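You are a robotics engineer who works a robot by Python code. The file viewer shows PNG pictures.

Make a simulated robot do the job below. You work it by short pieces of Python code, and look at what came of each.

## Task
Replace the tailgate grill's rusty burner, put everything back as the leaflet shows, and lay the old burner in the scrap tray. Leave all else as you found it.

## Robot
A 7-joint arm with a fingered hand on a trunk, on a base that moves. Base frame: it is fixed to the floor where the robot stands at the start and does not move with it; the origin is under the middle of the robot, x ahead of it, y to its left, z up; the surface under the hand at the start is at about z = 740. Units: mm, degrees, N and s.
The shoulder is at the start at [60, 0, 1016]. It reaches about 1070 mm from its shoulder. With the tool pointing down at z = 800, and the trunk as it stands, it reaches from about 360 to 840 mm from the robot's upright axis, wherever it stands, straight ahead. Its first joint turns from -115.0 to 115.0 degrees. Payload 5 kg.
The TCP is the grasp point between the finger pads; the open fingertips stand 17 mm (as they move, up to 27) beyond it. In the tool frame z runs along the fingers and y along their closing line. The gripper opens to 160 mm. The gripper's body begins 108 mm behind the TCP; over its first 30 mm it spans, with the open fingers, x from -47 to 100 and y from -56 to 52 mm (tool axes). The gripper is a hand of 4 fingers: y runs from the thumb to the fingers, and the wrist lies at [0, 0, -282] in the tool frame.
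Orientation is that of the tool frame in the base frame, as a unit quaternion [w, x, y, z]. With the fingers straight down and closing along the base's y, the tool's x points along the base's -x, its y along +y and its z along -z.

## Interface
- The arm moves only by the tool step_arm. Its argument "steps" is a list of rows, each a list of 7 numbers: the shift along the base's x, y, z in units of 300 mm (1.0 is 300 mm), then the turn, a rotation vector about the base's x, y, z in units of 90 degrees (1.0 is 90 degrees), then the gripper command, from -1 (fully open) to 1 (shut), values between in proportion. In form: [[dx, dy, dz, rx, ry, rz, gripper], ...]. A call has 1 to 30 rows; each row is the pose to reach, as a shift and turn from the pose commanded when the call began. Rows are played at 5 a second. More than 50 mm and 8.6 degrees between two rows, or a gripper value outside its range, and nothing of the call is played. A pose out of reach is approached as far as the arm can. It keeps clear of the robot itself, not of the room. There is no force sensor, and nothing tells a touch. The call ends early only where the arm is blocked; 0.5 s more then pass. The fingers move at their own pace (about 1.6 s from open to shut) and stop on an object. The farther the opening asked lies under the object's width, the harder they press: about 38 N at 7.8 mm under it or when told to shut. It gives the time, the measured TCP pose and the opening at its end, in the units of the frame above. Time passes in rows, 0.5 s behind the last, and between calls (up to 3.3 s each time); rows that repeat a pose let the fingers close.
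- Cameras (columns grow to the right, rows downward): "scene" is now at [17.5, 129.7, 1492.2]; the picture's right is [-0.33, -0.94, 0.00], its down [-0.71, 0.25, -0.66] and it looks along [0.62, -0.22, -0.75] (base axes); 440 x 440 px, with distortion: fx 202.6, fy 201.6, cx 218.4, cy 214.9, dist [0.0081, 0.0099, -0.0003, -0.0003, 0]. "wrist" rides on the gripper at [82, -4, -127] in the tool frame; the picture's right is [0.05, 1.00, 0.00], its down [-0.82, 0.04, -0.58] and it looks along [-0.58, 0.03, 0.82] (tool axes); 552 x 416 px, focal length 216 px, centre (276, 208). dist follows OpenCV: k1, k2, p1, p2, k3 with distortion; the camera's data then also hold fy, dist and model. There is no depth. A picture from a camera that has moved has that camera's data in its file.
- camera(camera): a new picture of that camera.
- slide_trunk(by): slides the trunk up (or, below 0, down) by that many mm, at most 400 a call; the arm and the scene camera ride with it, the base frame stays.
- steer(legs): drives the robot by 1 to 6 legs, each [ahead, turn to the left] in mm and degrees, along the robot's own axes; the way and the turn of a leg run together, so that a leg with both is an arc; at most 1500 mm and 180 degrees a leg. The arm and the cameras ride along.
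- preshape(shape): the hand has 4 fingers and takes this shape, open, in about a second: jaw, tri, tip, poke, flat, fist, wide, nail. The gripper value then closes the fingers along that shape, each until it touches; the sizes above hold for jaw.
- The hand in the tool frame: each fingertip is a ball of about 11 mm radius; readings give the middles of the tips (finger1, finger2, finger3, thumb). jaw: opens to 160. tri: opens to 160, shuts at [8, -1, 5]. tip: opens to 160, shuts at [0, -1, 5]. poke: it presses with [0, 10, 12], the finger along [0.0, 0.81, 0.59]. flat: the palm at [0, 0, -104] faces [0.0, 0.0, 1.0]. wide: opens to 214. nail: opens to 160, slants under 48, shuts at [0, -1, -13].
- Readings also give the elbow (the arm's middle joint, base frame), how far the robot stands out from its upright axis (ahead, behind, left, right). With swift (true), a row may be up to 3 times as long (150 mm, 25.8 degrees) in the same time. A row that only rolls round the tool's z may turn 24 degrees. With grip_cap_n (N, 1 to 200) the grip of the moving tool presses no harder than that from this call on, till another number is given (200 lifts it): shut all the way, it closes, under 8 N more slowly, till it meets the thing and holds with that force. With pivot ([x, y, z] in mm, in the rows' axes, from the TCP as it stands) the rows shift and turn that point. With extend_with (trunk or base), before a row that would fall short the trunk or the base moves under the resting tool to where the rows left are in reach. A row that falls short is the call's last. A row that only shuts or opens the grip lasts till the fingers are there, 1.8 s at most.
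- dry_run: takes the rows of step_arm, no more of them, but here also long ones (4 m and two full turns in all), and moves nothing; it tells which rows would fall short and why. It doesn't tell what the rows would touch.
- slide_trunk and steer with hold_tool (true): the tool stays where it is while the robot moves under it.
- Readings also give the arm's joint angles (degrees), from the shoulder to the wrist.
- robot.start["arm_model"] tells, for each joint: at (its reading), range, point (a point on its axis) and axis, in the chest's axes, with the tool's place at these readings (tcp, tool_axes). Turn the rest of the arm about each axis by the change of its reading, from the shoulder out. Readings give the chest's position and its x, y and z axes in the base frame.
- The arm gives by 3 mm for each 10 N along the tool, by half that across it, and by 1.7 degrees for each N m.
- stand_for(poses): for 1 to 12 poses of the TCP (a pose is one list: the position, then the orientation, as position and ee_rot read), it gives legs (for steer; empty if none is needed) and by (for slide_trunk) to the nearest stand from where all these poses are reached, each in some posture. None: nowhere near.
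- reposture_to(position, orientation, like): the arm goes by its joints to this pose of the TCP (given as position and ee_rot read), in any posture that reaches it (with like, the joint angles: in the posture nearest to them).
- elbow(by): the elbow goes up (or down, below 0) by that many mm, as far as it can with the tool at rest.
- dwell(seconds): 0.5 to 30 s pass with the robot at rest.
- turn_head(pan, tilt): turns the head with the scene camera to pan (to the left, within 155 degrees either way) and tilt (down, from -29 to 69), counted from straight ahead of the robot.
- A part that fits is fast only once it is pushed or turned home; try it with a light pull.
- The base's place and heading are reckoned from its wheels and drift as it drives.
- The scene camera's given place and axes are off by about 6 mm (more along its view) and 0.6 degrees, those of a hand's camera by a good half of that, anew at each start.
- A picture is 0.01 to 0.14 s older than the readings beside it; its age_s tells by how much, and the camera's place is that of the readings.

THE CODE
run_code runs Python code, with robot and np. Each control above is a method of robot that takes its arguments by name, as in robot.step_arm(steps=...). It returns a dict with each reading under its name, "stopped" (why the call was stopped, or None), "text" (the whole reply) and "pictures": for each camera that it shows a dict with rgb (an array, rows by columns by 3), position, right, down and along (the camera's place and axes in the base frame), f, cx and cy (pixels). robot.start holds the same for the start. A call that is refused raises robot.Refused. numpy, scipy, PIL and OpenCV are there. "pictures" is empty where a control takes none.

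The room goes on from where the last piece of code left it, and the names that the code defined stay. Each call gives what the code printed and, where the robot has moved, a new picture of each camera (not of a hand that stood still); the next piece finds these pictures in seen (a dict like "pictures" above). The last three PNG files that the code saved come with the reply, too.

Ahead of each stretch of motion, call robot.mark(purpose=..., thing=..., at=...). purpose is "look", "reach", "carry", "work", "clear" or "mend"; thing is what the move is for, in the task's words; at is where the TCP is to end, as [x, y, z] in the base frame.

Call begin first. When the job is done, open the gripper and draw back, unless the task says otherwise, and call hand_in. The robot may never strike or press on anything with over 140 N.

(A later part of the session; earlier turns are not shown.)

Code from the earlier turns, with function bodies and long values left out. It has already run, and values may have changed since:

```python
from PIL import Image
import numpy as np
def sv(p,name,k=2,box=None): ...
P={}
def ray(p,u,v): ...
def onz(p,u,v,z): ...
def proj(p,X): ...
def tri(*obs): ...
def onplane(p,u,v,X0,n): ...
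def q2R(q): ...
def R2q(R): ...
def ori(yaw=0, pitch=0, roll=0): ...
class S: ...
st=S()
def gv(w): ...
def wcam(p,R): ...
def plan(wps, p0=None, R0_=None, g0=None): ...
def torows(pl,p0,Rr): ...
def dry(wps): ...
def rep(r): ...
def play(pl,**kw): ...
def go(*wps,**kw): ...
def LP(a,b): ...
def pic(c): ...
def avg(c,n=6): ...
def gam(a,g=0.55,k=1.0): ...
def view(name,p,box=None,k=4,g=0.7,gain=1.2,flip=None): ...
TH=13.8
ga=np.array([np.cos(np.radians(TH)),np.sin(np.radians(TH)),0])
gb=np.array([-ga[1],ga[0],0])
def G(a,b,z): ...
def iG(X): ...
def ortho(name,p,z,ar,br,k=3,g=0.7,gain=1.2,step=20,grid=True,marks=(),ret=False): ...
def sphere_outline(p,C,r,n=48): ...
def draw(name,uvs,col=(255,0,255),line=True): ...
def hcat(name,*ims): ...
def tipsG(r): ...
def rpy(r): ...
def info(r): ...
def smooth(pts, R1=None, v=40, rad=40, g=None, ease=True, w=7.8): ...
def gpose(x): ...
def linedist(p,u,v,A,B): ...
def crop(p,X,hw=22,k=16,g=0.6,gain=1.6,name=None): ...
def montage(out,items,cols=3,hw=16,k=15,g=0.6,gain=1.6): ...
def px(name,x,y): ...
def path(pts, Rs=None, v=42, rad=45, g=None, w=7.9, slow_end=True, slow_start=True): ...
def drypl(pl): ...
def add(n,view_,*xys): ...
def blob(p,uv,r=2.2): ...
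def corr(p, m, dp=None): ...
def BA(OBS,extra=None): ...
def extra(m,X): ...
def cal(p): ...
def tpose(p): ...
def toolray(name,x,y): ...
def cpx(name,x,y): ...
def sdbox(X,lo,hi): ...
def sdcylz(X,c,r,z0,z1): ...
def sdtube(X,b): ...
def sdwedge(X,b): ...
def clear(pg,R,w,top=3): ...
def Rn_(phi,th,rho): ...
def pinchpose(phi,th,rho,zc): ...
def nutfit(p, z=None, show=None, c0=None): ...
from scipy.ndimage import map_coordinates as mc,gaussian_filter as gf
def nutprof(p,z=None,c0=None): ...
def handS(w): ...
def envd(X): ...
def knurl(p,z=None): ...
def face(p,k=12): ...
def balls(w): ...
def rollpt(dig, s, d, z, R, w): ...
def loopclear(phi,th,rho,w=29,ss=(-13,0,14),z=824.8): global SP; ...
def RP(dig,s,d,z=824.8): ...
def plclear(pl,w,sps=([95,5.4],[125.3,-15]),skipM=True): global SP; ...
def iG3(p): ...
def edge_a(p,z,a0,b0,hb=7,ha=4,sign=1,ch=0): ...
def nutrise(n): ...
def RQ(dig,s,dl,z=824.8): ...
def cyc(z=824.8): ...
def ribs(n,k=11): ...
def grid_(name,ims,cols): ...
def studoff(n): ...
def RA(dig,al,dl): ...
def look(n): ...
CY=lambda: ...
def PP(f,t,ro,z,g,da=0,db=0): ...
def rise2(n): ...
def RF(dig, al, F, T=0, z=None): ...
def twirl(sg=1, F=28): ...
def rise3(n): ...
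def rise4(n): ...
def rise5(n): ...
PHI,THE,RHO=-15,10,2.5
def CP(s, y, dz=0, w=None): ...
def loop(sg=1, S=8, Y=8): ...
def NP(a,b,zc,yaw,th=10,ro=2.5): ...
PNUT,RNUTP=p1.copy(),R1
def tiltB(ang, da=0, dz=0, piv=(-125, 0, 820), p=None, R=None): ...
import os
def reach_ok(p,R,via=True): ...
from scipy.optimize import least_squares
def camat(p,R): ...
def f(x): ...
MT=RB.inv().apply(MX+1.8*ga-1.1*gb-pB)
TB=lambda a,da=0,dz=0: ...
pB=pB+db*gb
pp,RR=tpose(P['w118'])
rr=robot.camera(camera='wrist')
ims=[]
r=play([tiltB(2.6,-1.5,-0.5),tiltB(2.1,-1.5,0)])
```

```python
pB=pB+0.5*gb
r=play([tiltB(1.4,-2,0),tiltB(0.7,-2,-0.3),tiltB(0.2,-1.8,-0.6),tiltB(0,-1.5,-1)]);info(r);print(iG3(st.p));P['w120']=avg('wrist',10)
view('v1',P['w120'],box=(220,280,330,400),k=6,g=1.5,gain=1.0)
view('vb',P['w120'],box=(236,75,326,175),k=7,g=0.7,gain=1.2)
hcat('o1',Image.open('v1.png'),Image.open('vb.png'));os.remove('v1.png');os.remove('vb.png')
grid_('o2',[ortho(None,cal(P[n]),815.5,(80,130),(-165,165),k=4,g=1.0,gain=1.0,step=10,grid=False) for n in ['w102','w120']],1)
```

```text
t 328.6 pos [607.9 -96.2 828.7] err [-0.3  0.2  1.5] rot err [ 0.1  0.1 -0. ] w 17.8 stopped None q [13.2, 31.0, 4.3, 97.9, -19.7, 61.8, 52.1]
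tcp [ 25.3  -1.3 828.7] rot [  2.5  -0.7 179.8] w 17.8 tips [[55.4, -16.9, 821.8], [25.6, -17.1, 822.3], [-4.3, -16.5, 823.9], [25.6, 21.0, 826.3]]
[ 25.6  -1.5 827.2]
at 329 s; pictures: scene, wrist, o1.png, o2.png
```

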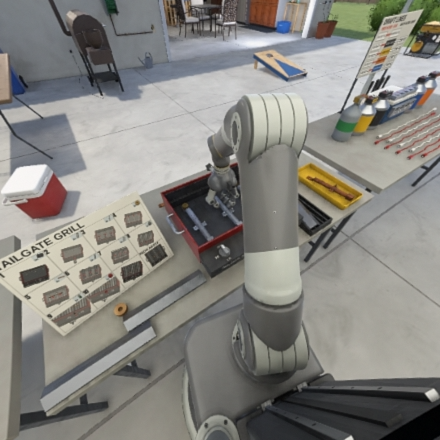

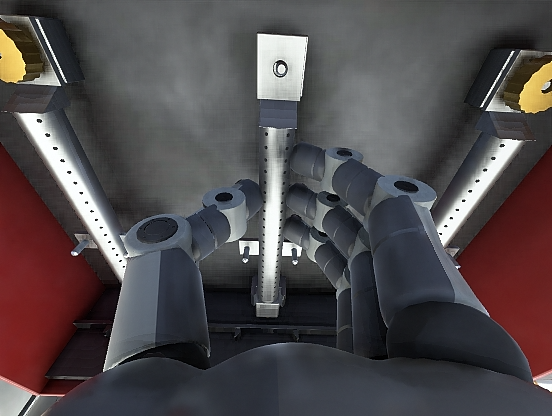

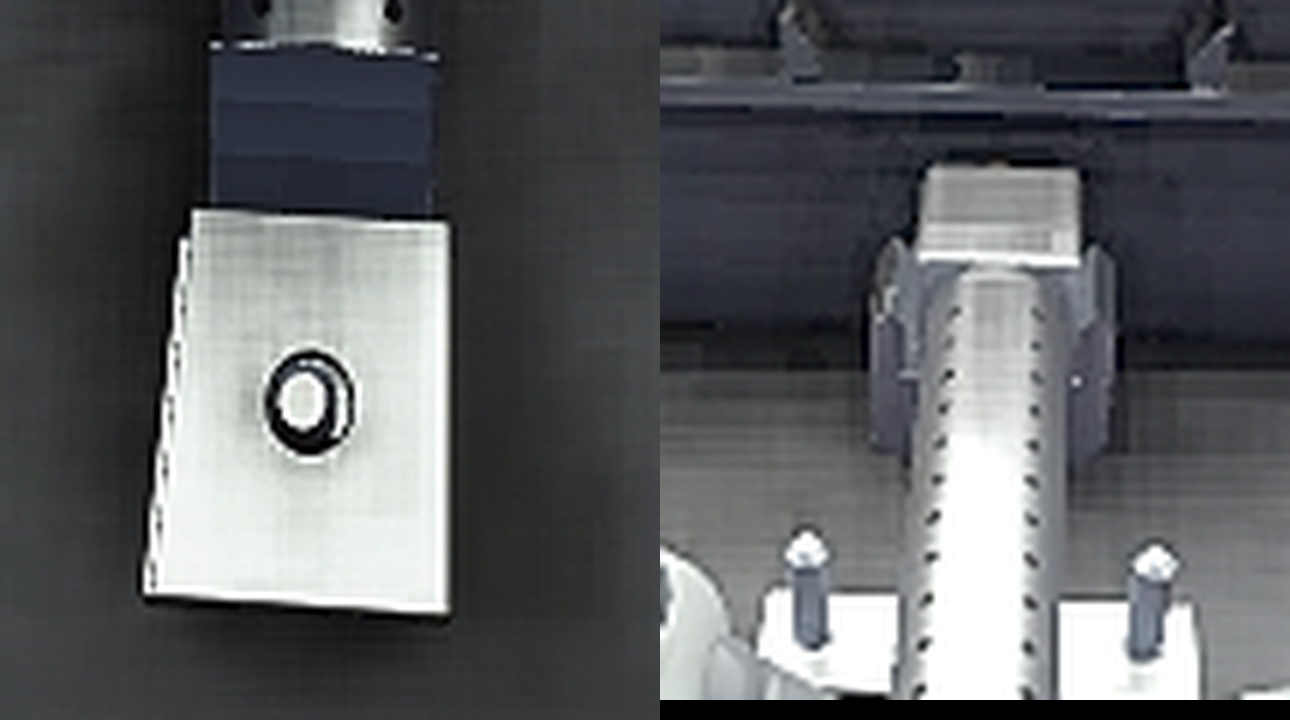

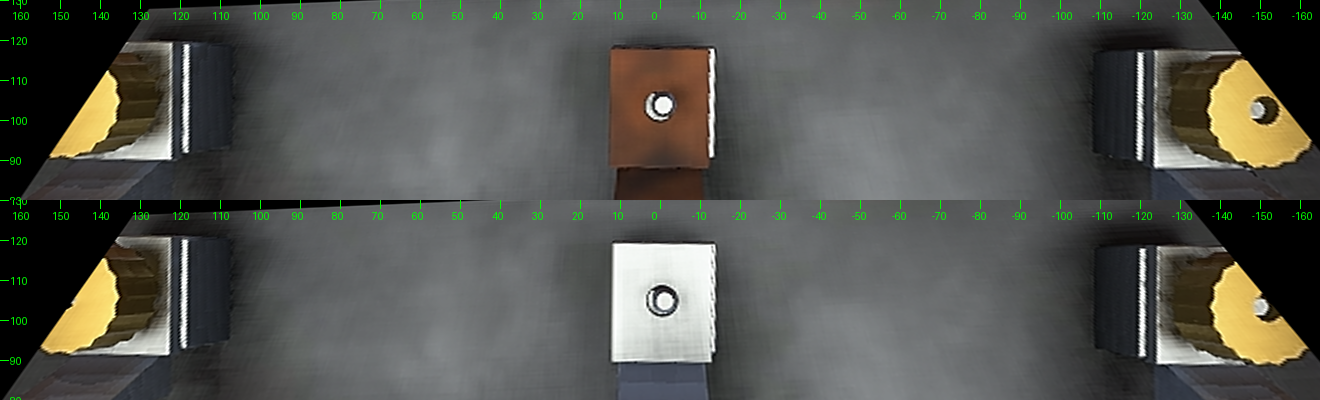

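```python
robot.mark(purpose='clear',thing='new burner',at=G(26,-2,915).tolist())
r=go(dict(g=gv(42),gnow=True,n=1));P['w121']=avg('wrist',5)
r=play(path([G(26,-2,870),G(60,0,935)],Rs=[None,ori(TH-172,-3,1)],v=36,rad=25));info(r);P['w122']=avg('wrist',8)
view('v1',P['w121'],k=2,g=0.6,gain=1.3)
ortho('o1',cal(P['w122']),822,(-160,130),(-180,180),k=3,g=0.7,gain=1.2,step=20,grid=False)
```

```text
t 329.7 pos [606.5 -95.8 827.4] err [-1.7  0.6  0.2] rot err [ 0.2  0.1 -0. ] w 44.5 stopped None q [13.2, 31.2, 4.3, 97.9, -19.6, 61.7, 52.1]
t 331.6 pos [639.6 -87.1 935.7] err [-1.7 -0.4  0.7] rot err [-0.1  0.1  0.2] w 44.3 stopped None q [13.1, 25.2, 5.8, 90.1, -22.4, 72.8, 40.8]
tcp [ 58.3  -0.  935.7] rot [   4.4   -1.2 -171.7] w 44.3 tips [[93.3, -26.8, 932.6], [62.5, -30.8, 930.0], [33.4, -35.2, 929.1], [53.5, 35.1, 930.7]]
at 332 s; pictures: scene, wrist, v1.png, o1.png
```

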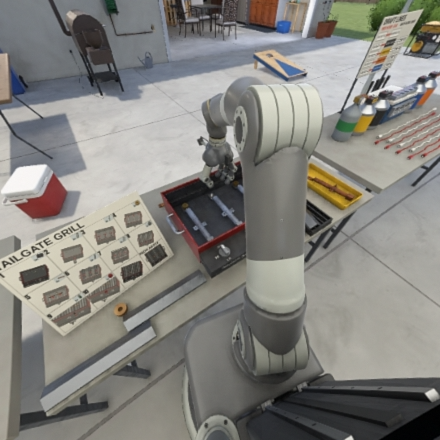

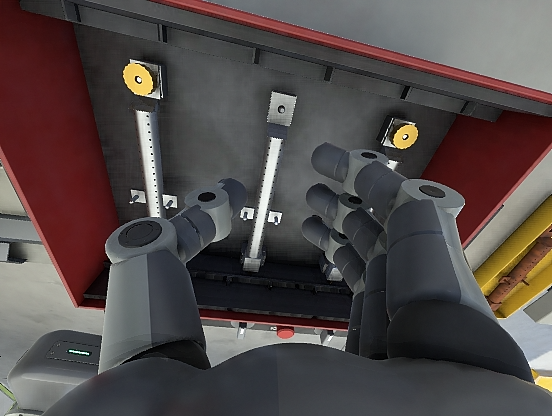

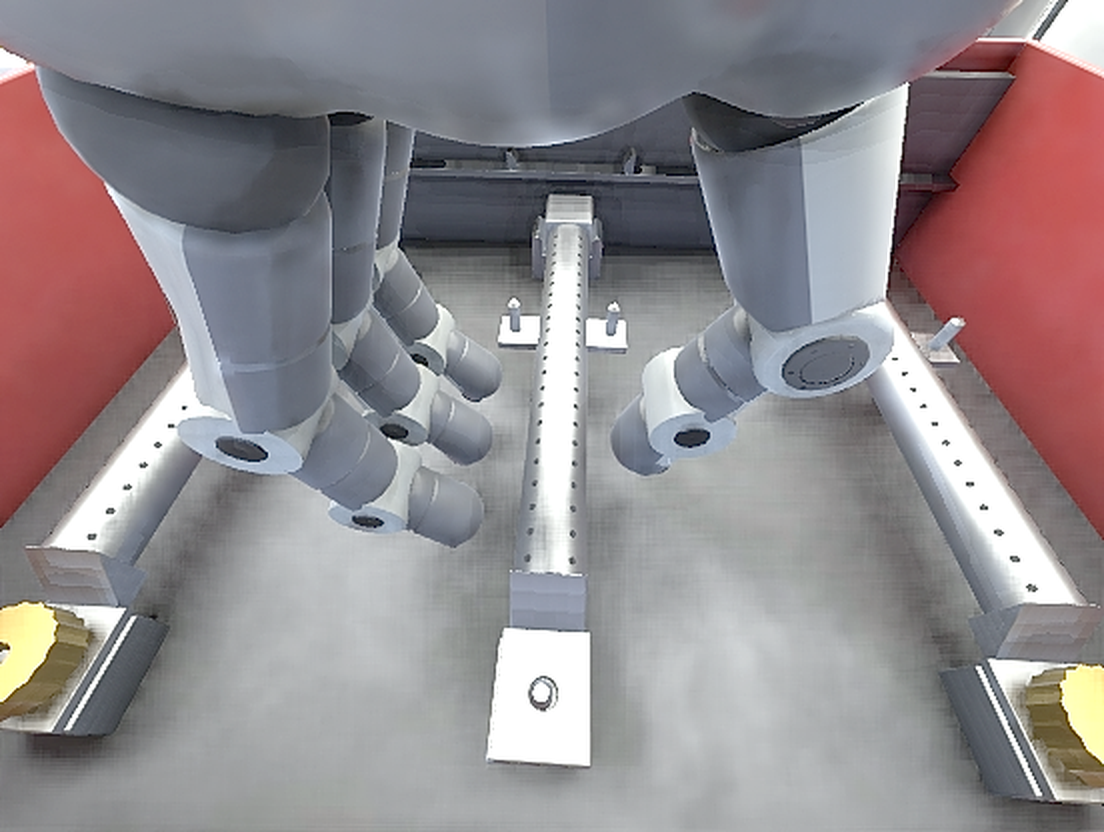

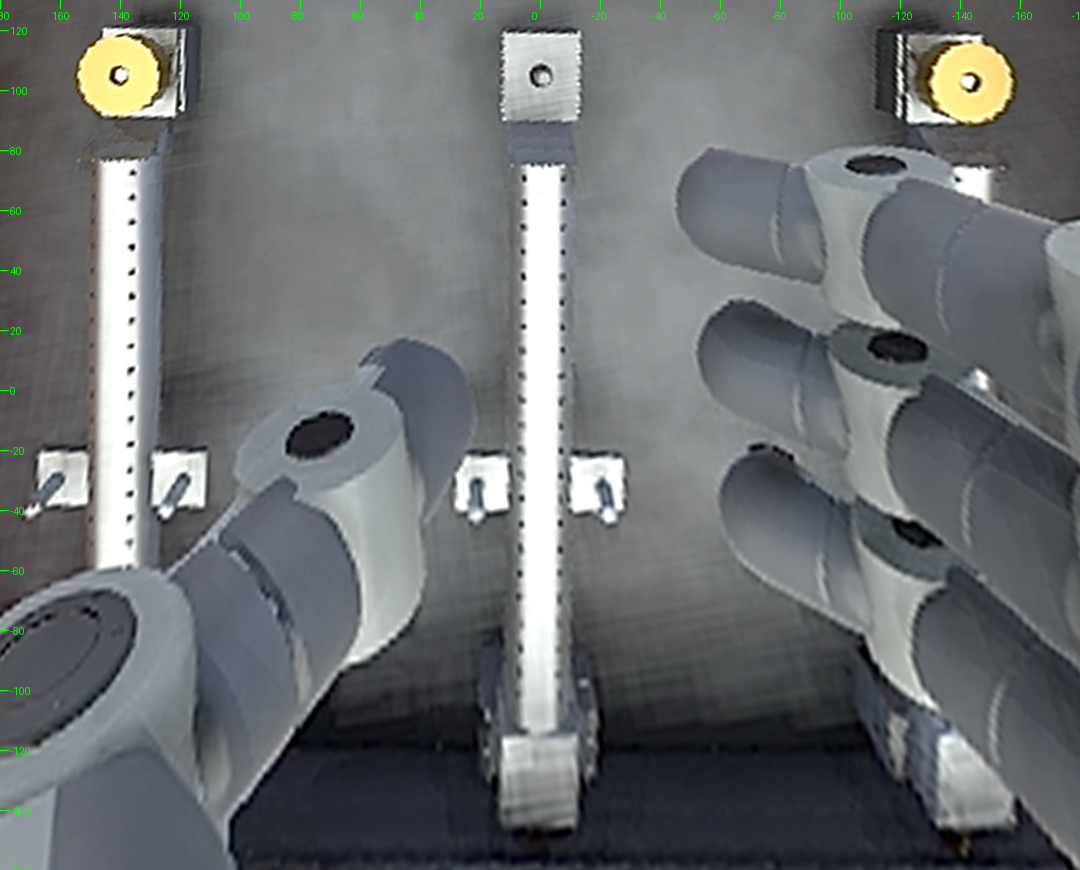

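```python
robot.mark(purpose='reach',thing='thumb nut',at=PNUT.tolist())
r=robot.preshape(shape='tip');st.g=-1
g1=iG3(PNUT)
pl=path([G(g1[0]+6,g1[1],938),G(g1[0],g1[1],785)],Rs=[RNUTP,None],v=36,rad=18,g=gv(36));print(len(pl),drypl(pl));print([iG3(p[0]).round().tolist() for p in pl])
r=play(pl);info(r);P['w123']=avg('wrist',6)
c=nutprof(P['w123'],758.7,np.array([248,38,0]))[2];print(c)
view('v1',P['w123'],box=(176,130,376,290),k=5,g=0.7,gain=1.2)
```

```text
17 every row is in reach
[[67.0, 1.0, 935.0], [81.0, 4.0, 935.0], [101.0, 8.0, 936.0], [120.0, 12.0, 936.0], [140.0, 16.0, 936.0], [160.0, 20.0, 937.0], [180.0, 23.0, 937.0], [200.0, 27.0, 937.0], [219.0, 31.0, 937.0], [239.0, 35.0, 938.0], [253.0, 38.0, 925.0], [252.0, 38.0, 891.0], [250.0, 38.0, 858.0], [249.0, 38.0, 824.0], [248.0, 38.0, 802.0], [248.0, 38.0, 790.0], [248.0, 38.0, 785.0]]
t 336.3 pos [813.9  -5.  784.6] err [-0.5  0.1 -0.4] rot err [0.1 0.1 0.1] w 35.5 stopped None q [12.4, 64.4, 21.1, 46.0, -33.2, 83.1, -28.0]
tcp [247.1  38.2 784.6] rot [ 10.5   5.3 -99.4] w 35.5 tips [[373.9, 42.7, 809.6], [274.9, 35.3, 779.4], [363.7, -14.5, 798.8], [217.6, 44.1, 779.6]]
(np.float64(248.5420678818052), np.float64(36.39805344620384), np.float64(13.26419000505135))
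at 336 s; pictures: scene, wrist, v1.png
```

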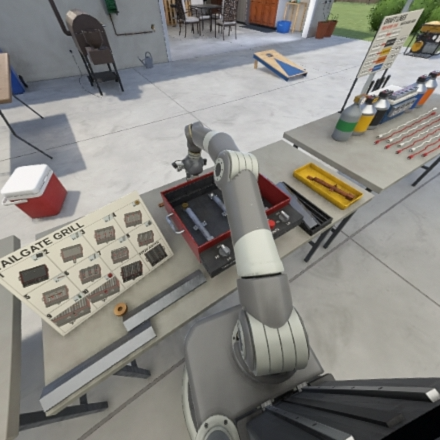

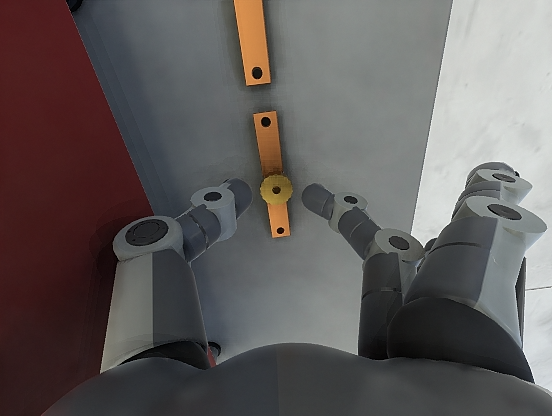

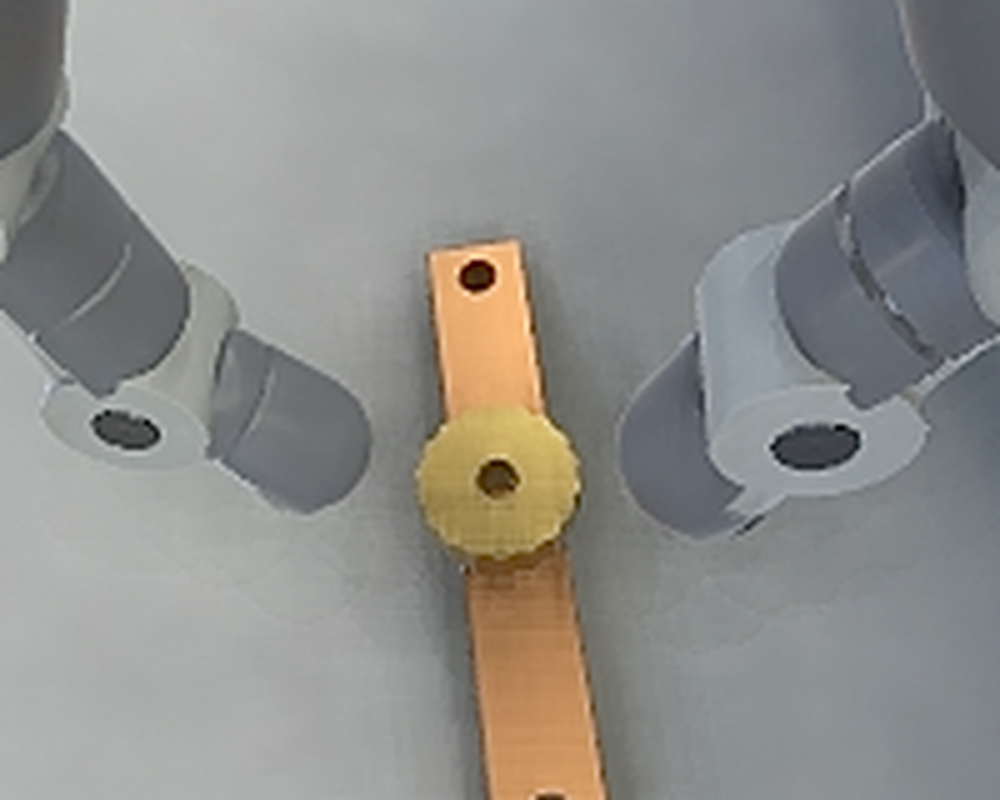

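```python
p1,R1=NP(248.0,37.6,756.5,-100)
r=play(path([p1],v=12));info(r)
r=go(dict(g=1,gnow=True,n=1),grip_cap_n=14);info(r);P['w124']=avg('wrist',3)
view('v2',P['w124'],box=(176,130,376,290),k=5,g=0.7,gain=1.2)
if 17<r['gripper_width']<25:
    pH,RH_,_=CP(0,0,14);gH=iG3(pH);g1=iG3(p1)
    robot.mark(purpose='carry',thing='thumb nut',at=CP(0,0,0)[0].tolist())
    pl=path([G(g1[0],g1[1],938),G(gH[0],gH[1],938),pH],Rs=[None,RH_,None],v=38,rad=18);print(len(pl),drypl(pl))
    print([c for c in plclear(pl[-9:],21,sps=([95,5.4],[110,-3],[125,-15])) if c[1]!='floor'][:3])
    r=play(pl);info(r);P['w125']=avg('wrist',8)
    view('v1',P['w125'],box=(176,130,376,290),k=5,g=0.7,gain=1.2)
```

```text
t 337.5 pos [816.8  -6.3 761.3] err [ 0.5 -0.2 -0.2] rot err [-0.1  0.1  0.1] w 35.5 stopped None q [12.2, 66.7, 20.9, 45.1, -32.8, 81.5, -27.7]
tcp [249.6  36.2 761.3] rot [ 10.4   5.2 -99.4] w 35.5 tips [[376.4, 40.8, 786.2], [277.4, 33.3, 756.1], [366.2, -16.5, 775.6], [220.1, 42.1, 756.3]]
t 339.0 pos [816.7  -5.6 761.3] err [ 0.4  0.5 -0.2] rot err [-0.1  0.1  0.1] w 20.8 stopped None q [12.2, 66.7, 20.9, 45.2, -32.8, 81.3, -27.7]
tcp [249.7  36.9 761.3] rot [ 10.4   5.2 -99.4] w 20.8 tips [[365.1, 46.2, 774.7], [268.7, 34.7, 756.1], [353.5, -11.7, 765.1], [228.0, 41.0, 756.4]]
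22 every row is in reach
[(12.3, 'plateM', 'fn', 8, 95), (13.2, 'wedgeM', 'f0', 8, 95), (13.8, 'lowl', 't0', 8, 95)]
t 343.8 pos [684.2 -78.3 844.1] err [-0.3 -0.4 -0.4] rot err [-0.2 -0.   0. ] w 20.5 stopped None q [7.9, 32.1, 2.0, 94.4, -17.2, 50.5, 73.9]
tcp [103.7  -2.1 844.1] rot [-13.9   5.7 164.7] w 20.5 tips [[107.7, -104.6, 850.5], [99.9, -20.8, 839.0], [50.2, -89.1, 839.5], [110.3, 19.0, 839.7]]
at 344 s; pictures: scene, wrist, v2.png, v1.png
```

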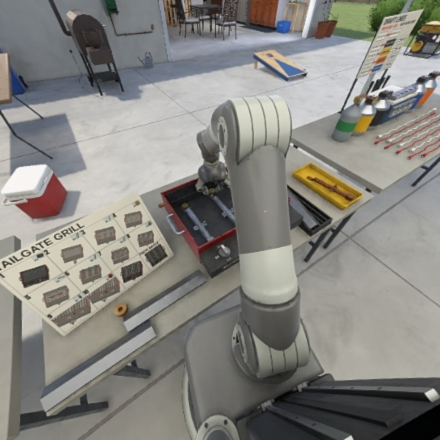

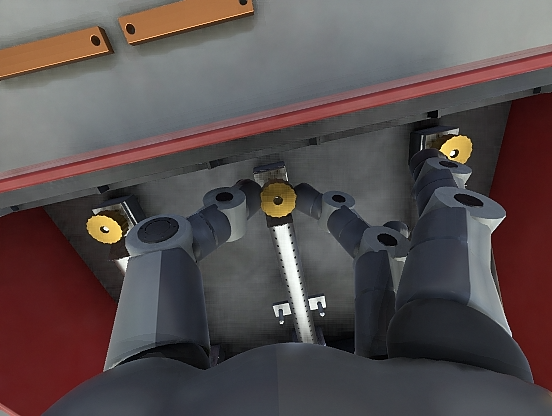

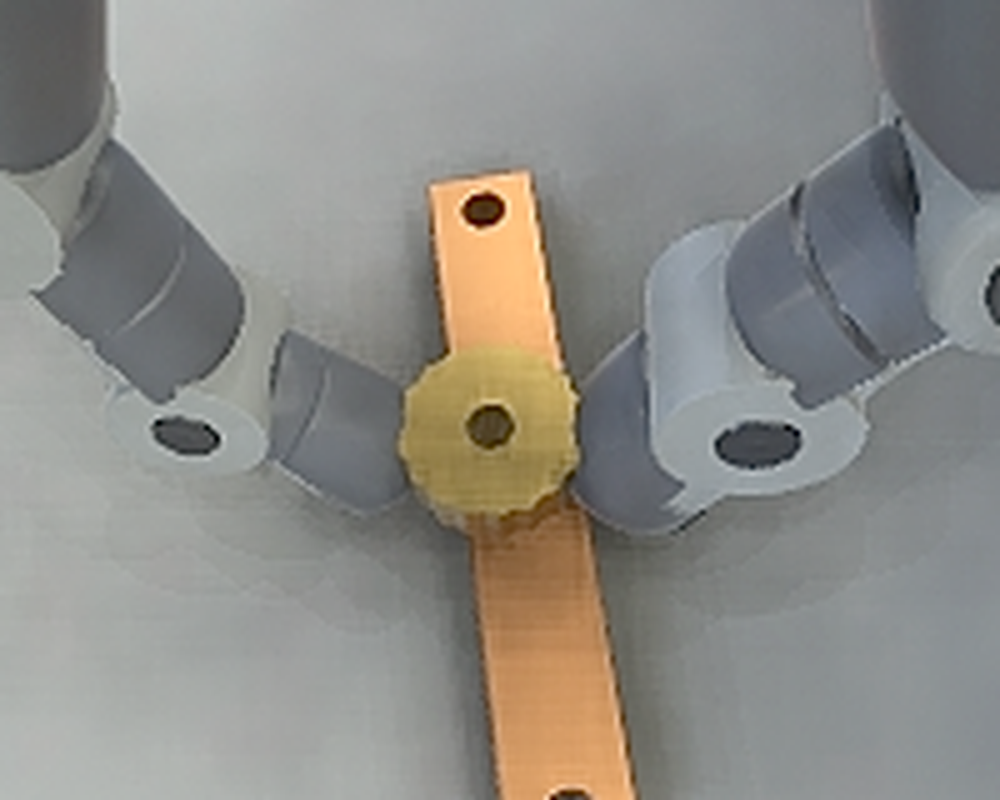

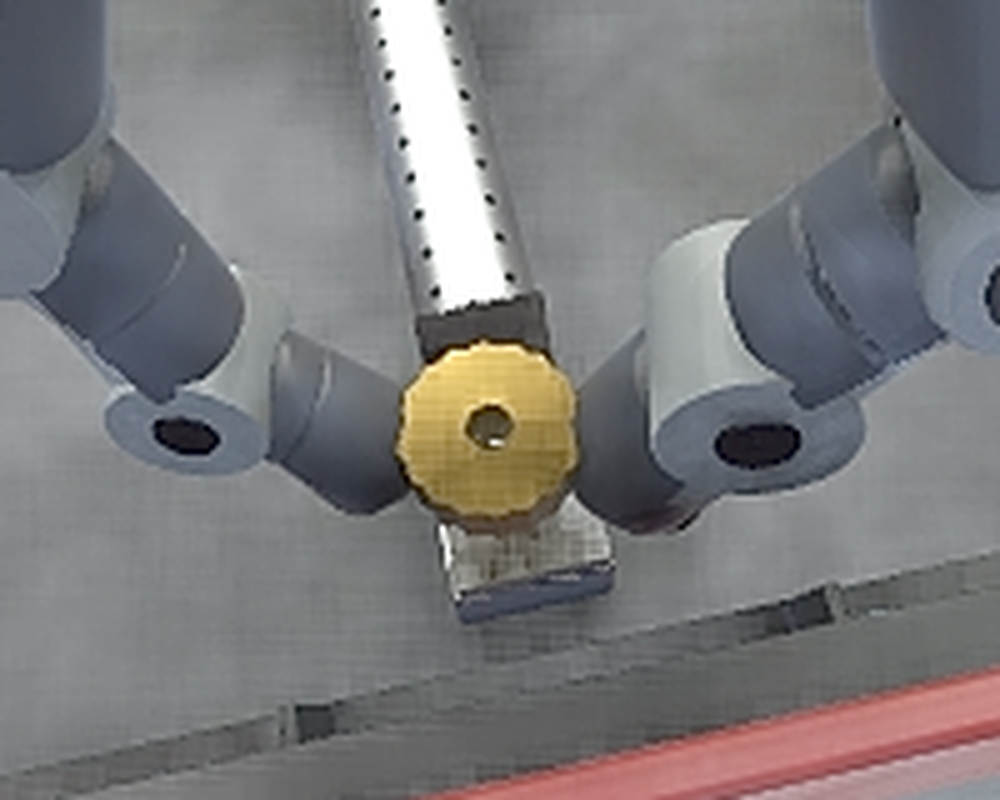

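```python
def nutpose(p,X0,fixtilt=False,show=None):
    c=cal(p);uv0=proj(c,X0)[0];im=gf(p['rgb'][...,1].astype(float)*1.0,0.6);yel=gf((p['rgb'][...,0].astype(float)-p['rgb'][...,2]),0.6)
    ang=np.radians(np.arange(0,360,3.));rr=np.arange(13,23,0.1);ctr=uv0.copy()
    for it in range(2):
        U=ctr[0]+np.outer(np.cos(ang),rr)-.5;V_=ctr[1]+np.outer(np.sin(ang),rr)-.5
        pr=mc(im,[V_,U],order=1);gr=-np.gradient(pr,axis=1);i=gr.argmax(1);pts=ctr+np.stack([np.cos(ang),np.sin(ang)],1)*rr[i][:,None];ctr=pts.mean(0)
    keep=np.abs(np.cos(ang))<0.9
    def res(x,k=keep):
        n=np.array([0,0,1.])+np.tan(np.radians(x[3]))*ga+np.tan(np.radians(x[4]))*gb;n/=np.linalg.norm(n);C=X0+x[:3];out=[]
        for u,v in pts[k]:
            o,d=ray(c,u,v);X=o+d*((C-o)@n)/(d@n);out.append(np.linalg.norm(X-C)-13.1)
        return np.r_[out,x[3]*(1 if fixtilt else .01),x[4]*(1 if fixtilt else .01)]
    s=least_squares(res,np.zeros(5),loss='soft_l1',f_scale=.3)
    return iG3(X0+s.x[:3]).round(2),s.x[3:].round(1),round(s.fun.std(),2)
for n in ['w90','w91','w96','w97','w124','w125']:
    pp,RR=tpose(P[n]);X0=pp+RR.apply([0,-1.5,2]);q=nutpose(P[n],X0);print(n,q,RR.inv().apply(G(*q[0])-pp).round(1),nutpose(P[n],X0,True))
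ims=[]
for n in ['w97','w124','w125']:
    view('vt',P[n],box=(246,185,306,250),k=10,g=0.7,gain=1.2);ims.append(Image.open('vt.png').copy())
os.remove('vt.png');hcat('o1',*ims)
```

```text
w90 (array([103.6,  -1.2, 829.5]), array([-0.6,  1.6]), np.float64(0.53)) [-2.2 -0.7  1.3] (array([103.3,  -1.1, 828.7]), array([0. , 0.1]), np.float64(0.54))
w91 (array([103.5,  -1.2, 829.3]), array([-0.2,  1.1]), np.float64(0.3)) [-1.6 -0.4  0.7] (array([103.4,  -1.2, 828.9]), array([0. , 0.1]), np.float64(0.3))
w96 (array([104.1,  -1.4, 831.3]), array([2.2, 0.3]), np.float64(0.4)) [-1.6  0.2  2.3] (array([104.7,  -1.5, 832.8]), array([0.1, 0.1]), np.float64(0.4))
w97 (array([104.4,  -1.8, 837. ]), array([1.8, 0.8]), np.float64(0.29)) [-0.9 -0.2  1.3] (array([104.9,  -1.9, 838.2]), array([0.1, 0.1]), np.float64(0.3))
w124 (array([252. ,  37.4, 763.4]), array([ 5.7, -1.5]), np.float64(1.02)) [ 2.8  1.  -3. ] (array([251.9,  36.6, 761.5]), array([ 0.6, -0.1]), np.float64(1.1))
w125 (array([105.8,  -3.4, 843.4]), array([ 1.1, -0.7]), np.float64(0.7)) [ 1.   1.1 -0.2] (array([106.2,  -3.4, 844.3]), array([ 0., -0.]), np.float64(0.69))
at 344 s; pictures: o1.png
```

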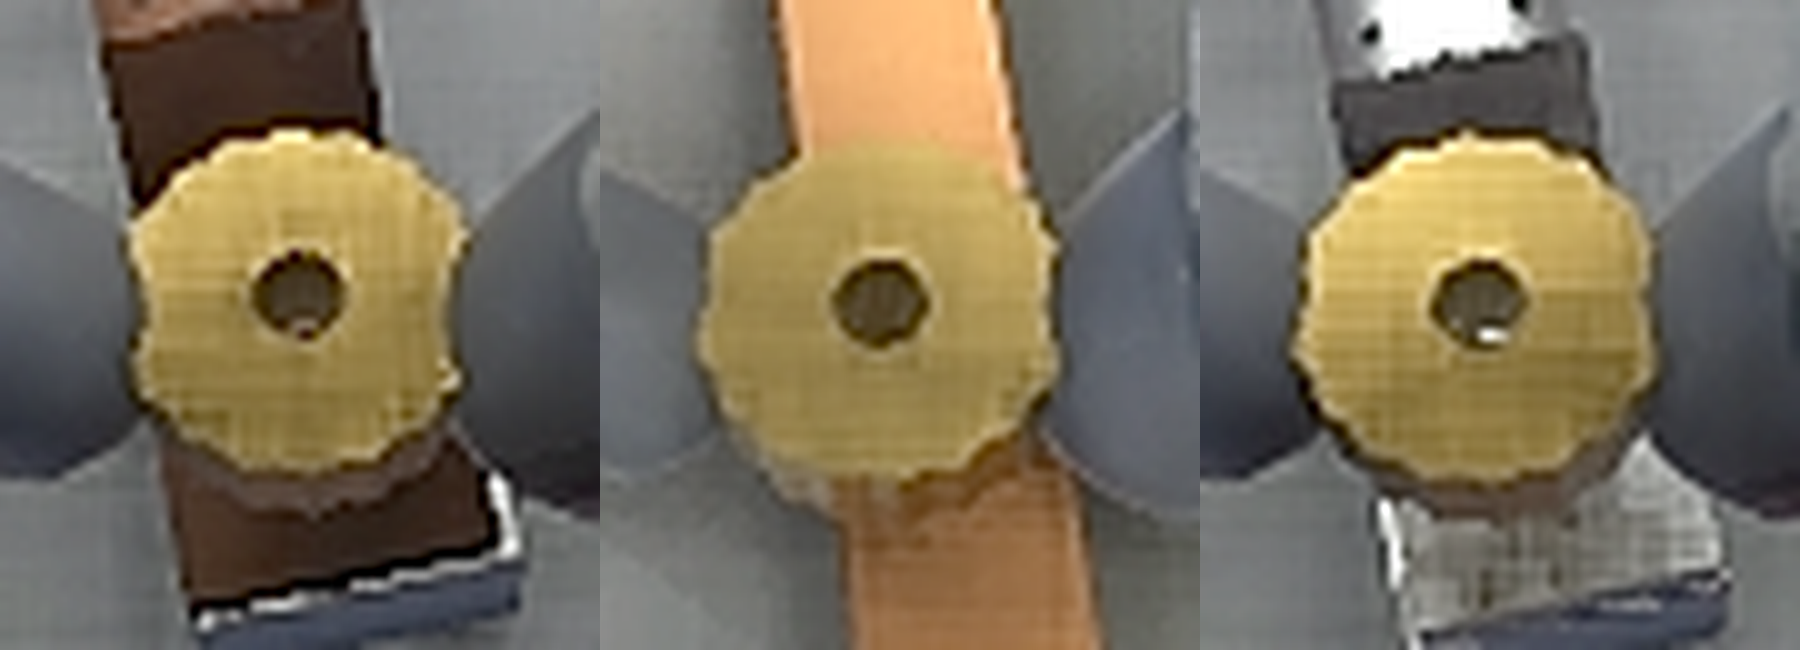

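```python
def holec(p,a,b):
    k=10;o=ortho(None,cal(p),825.7,(a-7,a+7),(b-7,b+7),k=k,g=1,gain=1,ret=True).astype(float);Y=o[...,0]-o[...,2];th=np.percentile(Y,60)*0.55
    from scipy.ndimage import label,binary_fill_holes
    L,n=label(Y<th);i=L[70,70] or np.argmax(np.bincount(L.ravel())[1:])+1;m=binary_fill_holes(L==i);yy,xx=np.nonzero(m)
    return np.array([a+7-(yy.mean()+.5)/k,b+7-(xx.mean()+.5)/k]),np.sqrt(m.sum()/np.pi)/k
def axis_(n):
    l,rl=holec(P[n],106,139);r_,rr=holec(P[n],104,-141);return (l+r_)/2,np.linalg.norm(l-r_),rl,rr
for n in ['w96','w97','w125','w103','w116']: print(n,*[np.round(x,2) for x in axis_(n)])
```

```text
w96 [104.2  -1. ] 280.77 3.32 3.3
w97 [103.1  -0.5] 278.77 3.24 4.31
w125 [105.1  -0.9] 279.27 3.28 3.27
w103 [105.2  -1.1] 280.42 3.33 3.29
w116 [104.2  -1. ] 279.39 3.29 3.31
at 344 s; pictures: none, as the robot has not moved
```

```python
pA=st.p-0.4*ga+2.2*gb;RA_=st.R
r=play([(pA+[0,0,-dz],RA_,1) for dz in (2,5.5,8.5,10.5,11.5)]);info(r);P['w126']=avg('wrist',8)
def nutinfo(n):
    pp,RR=tpose(P[n]);X0=pp+RR.apply([0,0,1]);q=nutpose(P[n],X0);ax=axis_(n);print(n,'nut',q,'level fit',nutpose(P[n],X0,True)[0],'axis',ax[0].round(1),round(ax[1],1))
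nutinfo('w126')
view('v1',P['w126'],box=(216,165,336,270),k=8,g=0.7,gain=1.2)
```

```text
t 345.1 pos [682.4 -76.6 833.6] err [-1.2 -0.8  0.6] rot err [-0.2 -0.   0. ] w 20.5 stopped None q [7.7, 32.8, 1.9, 94.9, -16.8, 49.1, 74.6]
tcp [102.4  -0.  833.6] rot [-13.9   5.7 164.7] w 20.5 tips [[106.4, -102.5, 840.0], [98.6, -18.7, 828.5], [48.8, -87.1, 829.0], [108.9, 21.1, 829.2]]
w126 nut (array([107.6,  -3.2, 836.9]), array([ 17.6, -24.1]), np.float64(1.17)) level fit [108.5  -2.7 840.5] axis [104.  -2.] 280.4
at 345 s; pictures: scene, wrist, v1.png
```

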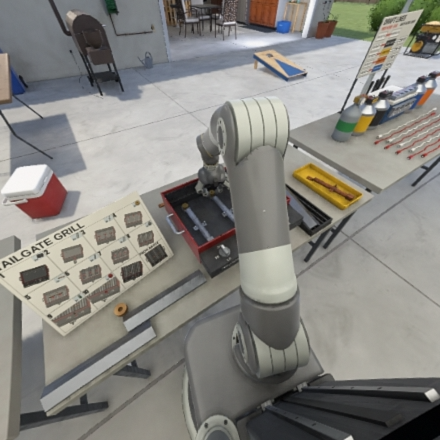

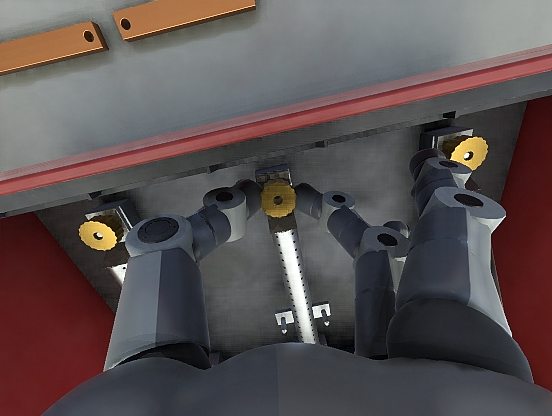

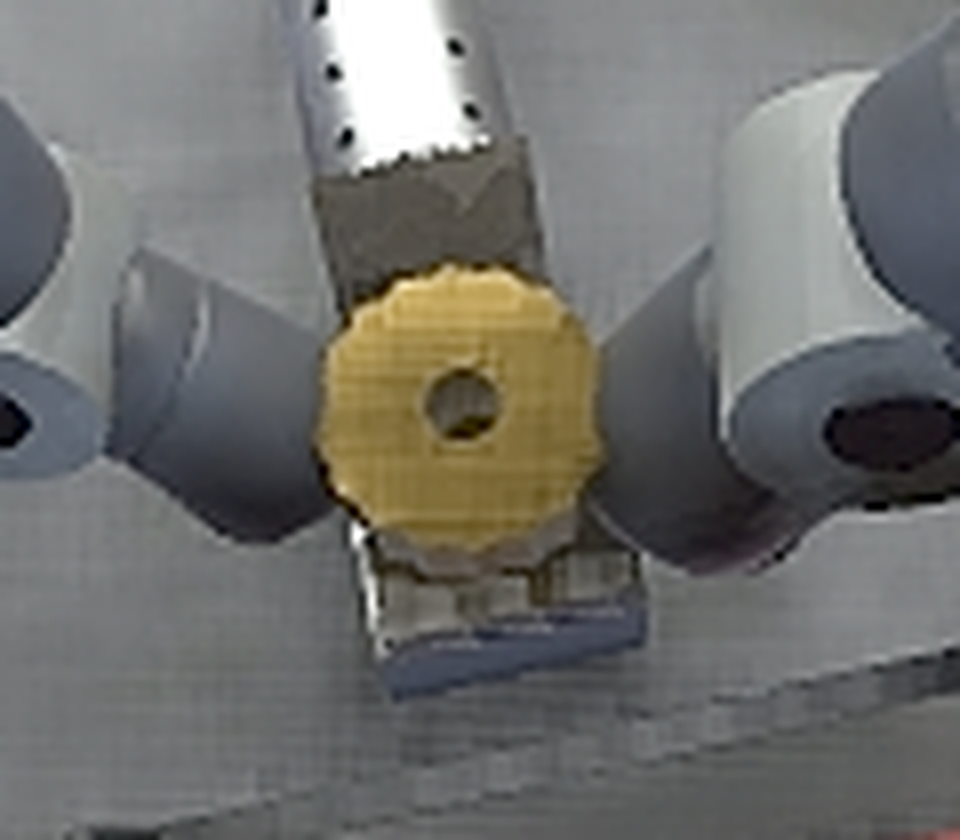

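```python
pp,RR=tpose(P['w126']);NT=np.array([1.0,1.1,-0.3]);cN=iG3(pp+RR.apply(NT));print(cN)
corr_=(axis_('w126')[0]-cN[:2]).clip(-1,1)*0.7;print(corr_)
cC=iG3(st.p+st.R.apply(NT))+np.r_[corr_,0]
def NPose(phi,dz,g=1):
    R=Rn_(phi,THE,RHO);return (G(*(cC+[0,0,dz]))-R.apply(NT),R,g)
robot.mark(purpose='work',thing='thumb nut',at=NPose(-27,-6)[0].tolist())
r=play([NPose(-13,-1.5),NPose(-10,-4),NPose(-9,-5.5)]);info(r);P['w127']=avg('wrist',6)
view('v1',P['w127'],box=(216,165,336,270),k=6,g=0.7,gain=1.2)
r=play([NPose(f,-5.8) for f in (-12,-17,-22,-26,-27)]);info(r);P['w128']=avg('wrist',6)
view('v2',P['w128'],box=(216,165,336,270),k=6,g=0.7,gain=1.2)
hcat('o1',Image.open('v1.png'),Image.open('v2.png'));os.remove('v1.png');os.remove('v2.png')
def ntop(n):
    ax=axis_(n)[0] if n in () else None
    return [(z,np.round(nutprof(P[n],z)[2],2).tolist()) for z in (826,830)]
print(ntop('w127'),ntop('w128'));print(knurl(P['w127'],829),knurl(P['w128'],829))
```

```text
[104.9  -2.3 833.8]
[-0.7  0.2]
t 345.9 pos [682.5 -76.2 828.4] err [-0.3 -0.3  0.9] rot err [-0.2 -0.1 -0.2] w 20.6 stopped None q [9.6, 33.1, 3.8, 95.4, -16.7, 48.0, 68.8]
tcp [102.5   0.4 828.4] rot [-14.7   5.2 170.4] w 20.6 tips [[116.8, -101.2, 834.9], [100.6, -18.7, 823.3], [58.0, -91.6, 823.8], [107.0, 22.0, 824.0]]
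t 347.2 pos [682.6 -75.9 828.1] err [-0.5 -0.3  0.9] rot err [-0.3  0.  -0.1] w 21.1 stopped None q [2.9, 33.6, -3.0, 94.4, -16.4, 49.5, 87.0]
tcp [102.7   0.6 828.1] rot [-12.5   6.9 152.6] w 21.1 tips [[85.1, -100.5, 834.7], [95.1, -16.9, 823.0], [32.1, -73.3, 823.7], [113.6, 19.9, 823.6]]
[(826, [102.94, -1.51, 13.32]), (830, [104.72, -1.45, 12.94])] [(826, [102.14, -0.74, 13.42]), (830, [103.87, -1.23, 13.04])]
centre 104.27 -1.45 r 13.04 amp 0.15 phase 17.4 centre 103.44 -1.11 r 13.13 amp 0.16 phase 0.8
at 347 s; pictures: scene, wrist, o1.png
```

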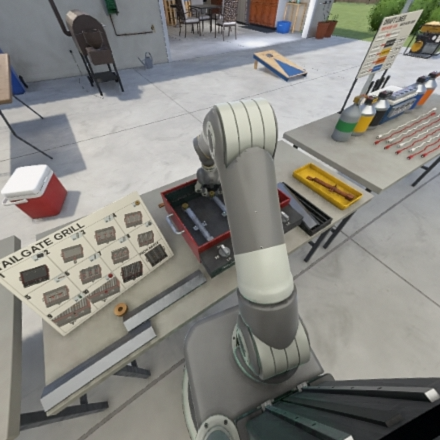

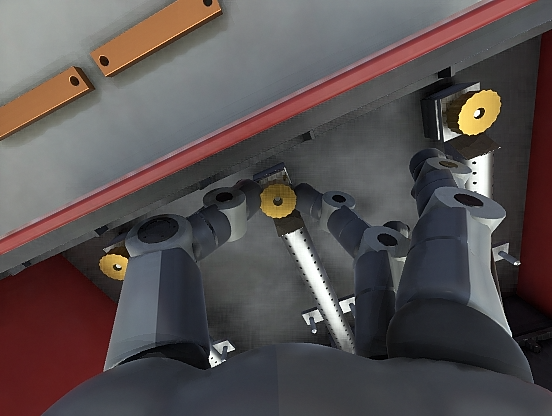

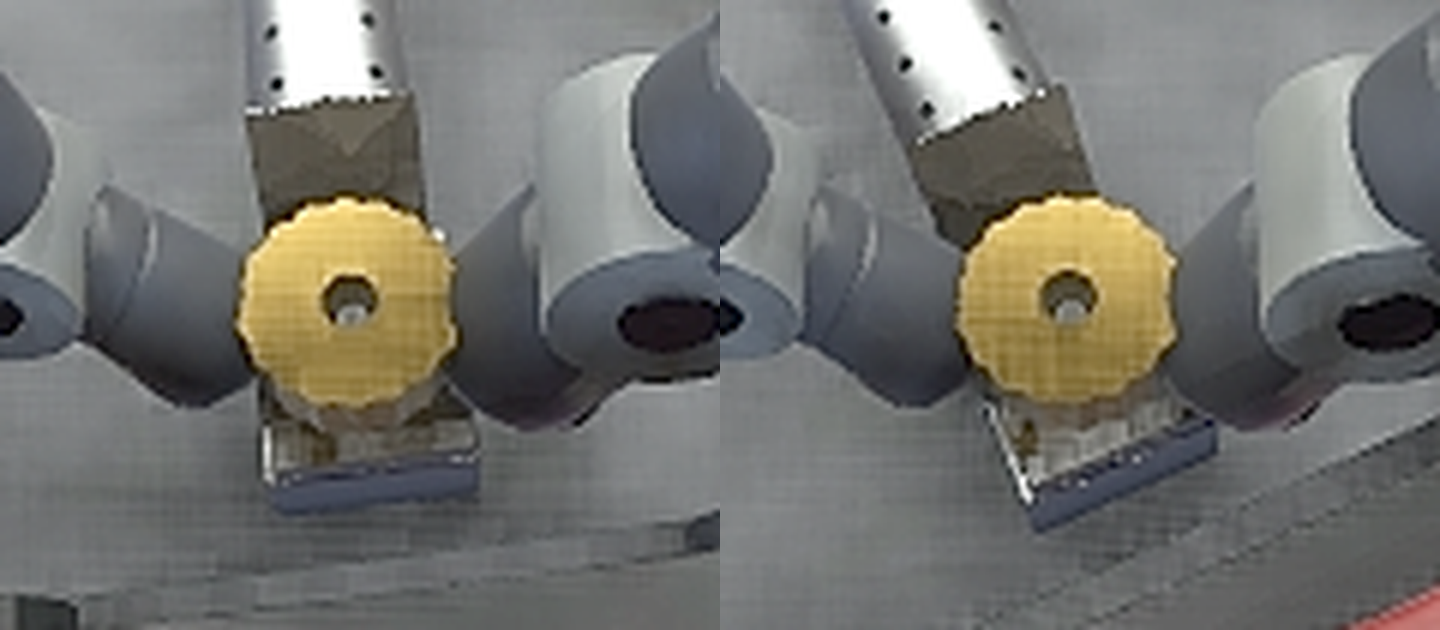

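```python
r=go(dict(g=gv(36),gnow=True,n=1));info(r);P['w129']=avg('wrist',8)
print(ntop('w129'),knurl(P['w129'],829));print(*rise5('w129'));print(*rise5('w90'));print(*rise5('w85'))
ims=[]
for n in ['w129','w90','w85']:
    view('vt',P[n],box=(246,180,306,260),k=8,g=0.7,gain=1.2);ims.append(Image.open('vt.png').copy())
os.remove('vt.png');hcat('o1',*ims)
```

```text
t 348.7 pos [684.6 -76.1 827.4] err [ 1.5 -0.5  0.2] rot err [-0.3  0.  -0.1] w 37.7 stopped None q [2.9, 33.8, -3.0, 94.3, -16.3, 49.4, 87.1]
tcp [104.6  -0.1 827.4] rot [-12.5   6.9 152.6] w 37.7 tips [[72.4, -121.7, 852.2], [93.2, -26.4, 823.1], [19.8, -95.6, 841.8], [119.5, 26.9, 822.4]]
[(826, [102.72, -1.51, 13.52]), (830, [104.52, -2.03, 13.15])] centre 104.07 -1.91 r 13.24 amp 0.14 phase 0.9
w129 slope -0.44 post 127.55 diff 24.96 r 13.54
w90 slope -0.44 post 126.65 diff 24.70 r 13.39
w85 slope -0.44 post 127.15 diff 24.27 r 13.37
at 349 s; pictures: scene, wrist, o1.png
```

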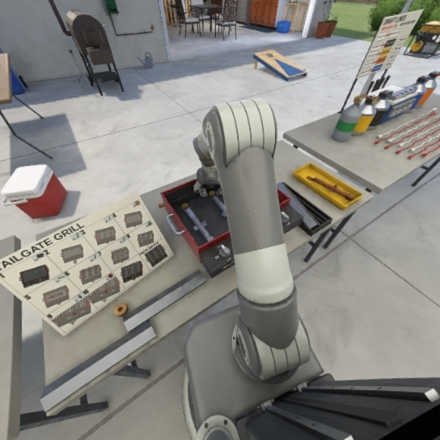

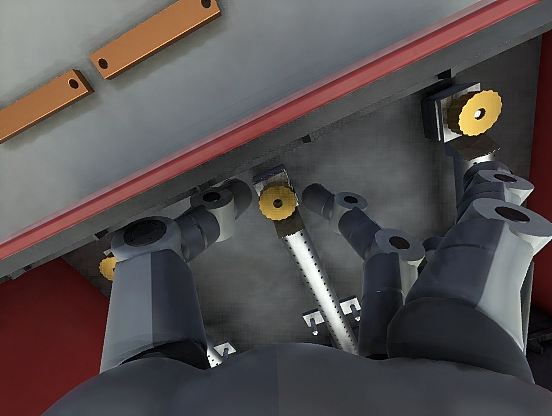

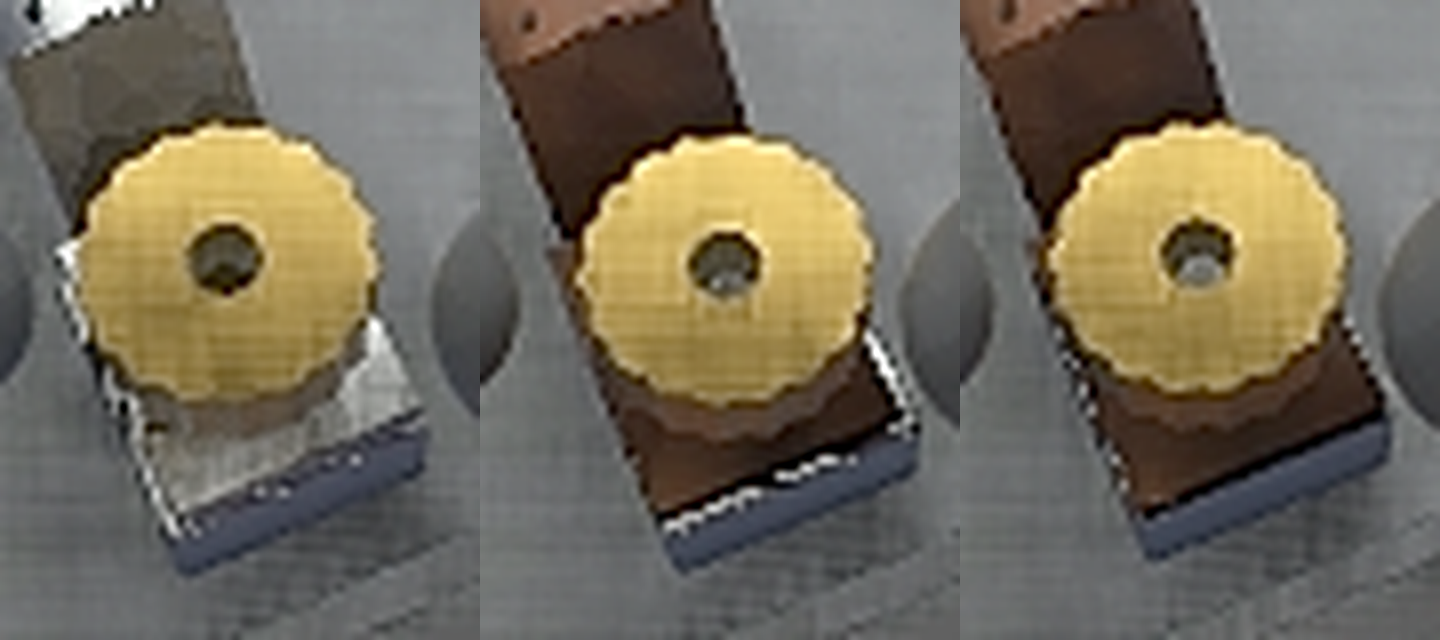

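```python
NUT=np.array([104.8,-1.3,825.7]);ZC=825.2
pl=[PP(-22,10,2.5,824.5,gv(36)),PP(-16,10,2.5,825,gv(33)),CP(0,0),CP(0,0),CP(0,0),CP(0,8)]+loop(-1)*3
r=play(pl,grip_cap_n=38);info(r);print(r['fingertips'])
P['w130']=avg('wrist',8);print(ntop('w130'));print(*rise5('w130'))
view('v1',P['w130'],box=(216,165,336,270),k=8,g=0.7,gain=1.2)
```

```text
t 355.2 pos [686.5 -72.6 830.2] err [ 2.1 -2.7  0. ] rot err [ 0.1 -0.4  0.1] w 24.7 stopped None q [6.7, 33.0, 1.1, 94.9, -15.9, 48.5, 74.6]
tcp [107.3   2.9 830.2] rot [-14.4   5.4 164.6] w 24.7 tips [[100.5, -124.4, 855.5], [101.5, -22.4, 824.0], [44.4, -109.2, 845.1], [114.5, 25.3, 825.6]]
[[29.4, 125.7, -15.0], [-0.4, 25.6, 7.3], [-29.6, 125.0, -15.2], [0.5, -23.7, 3.8]]
[(826, [102.03, -0.86, 13.44]), (830, [103.87, -0.88, 13.07])]
w130 slope -0.46 post 125.55 diff 23.66 r 13.47
at 355 s; pictures: scene, wrist, v1.png
```

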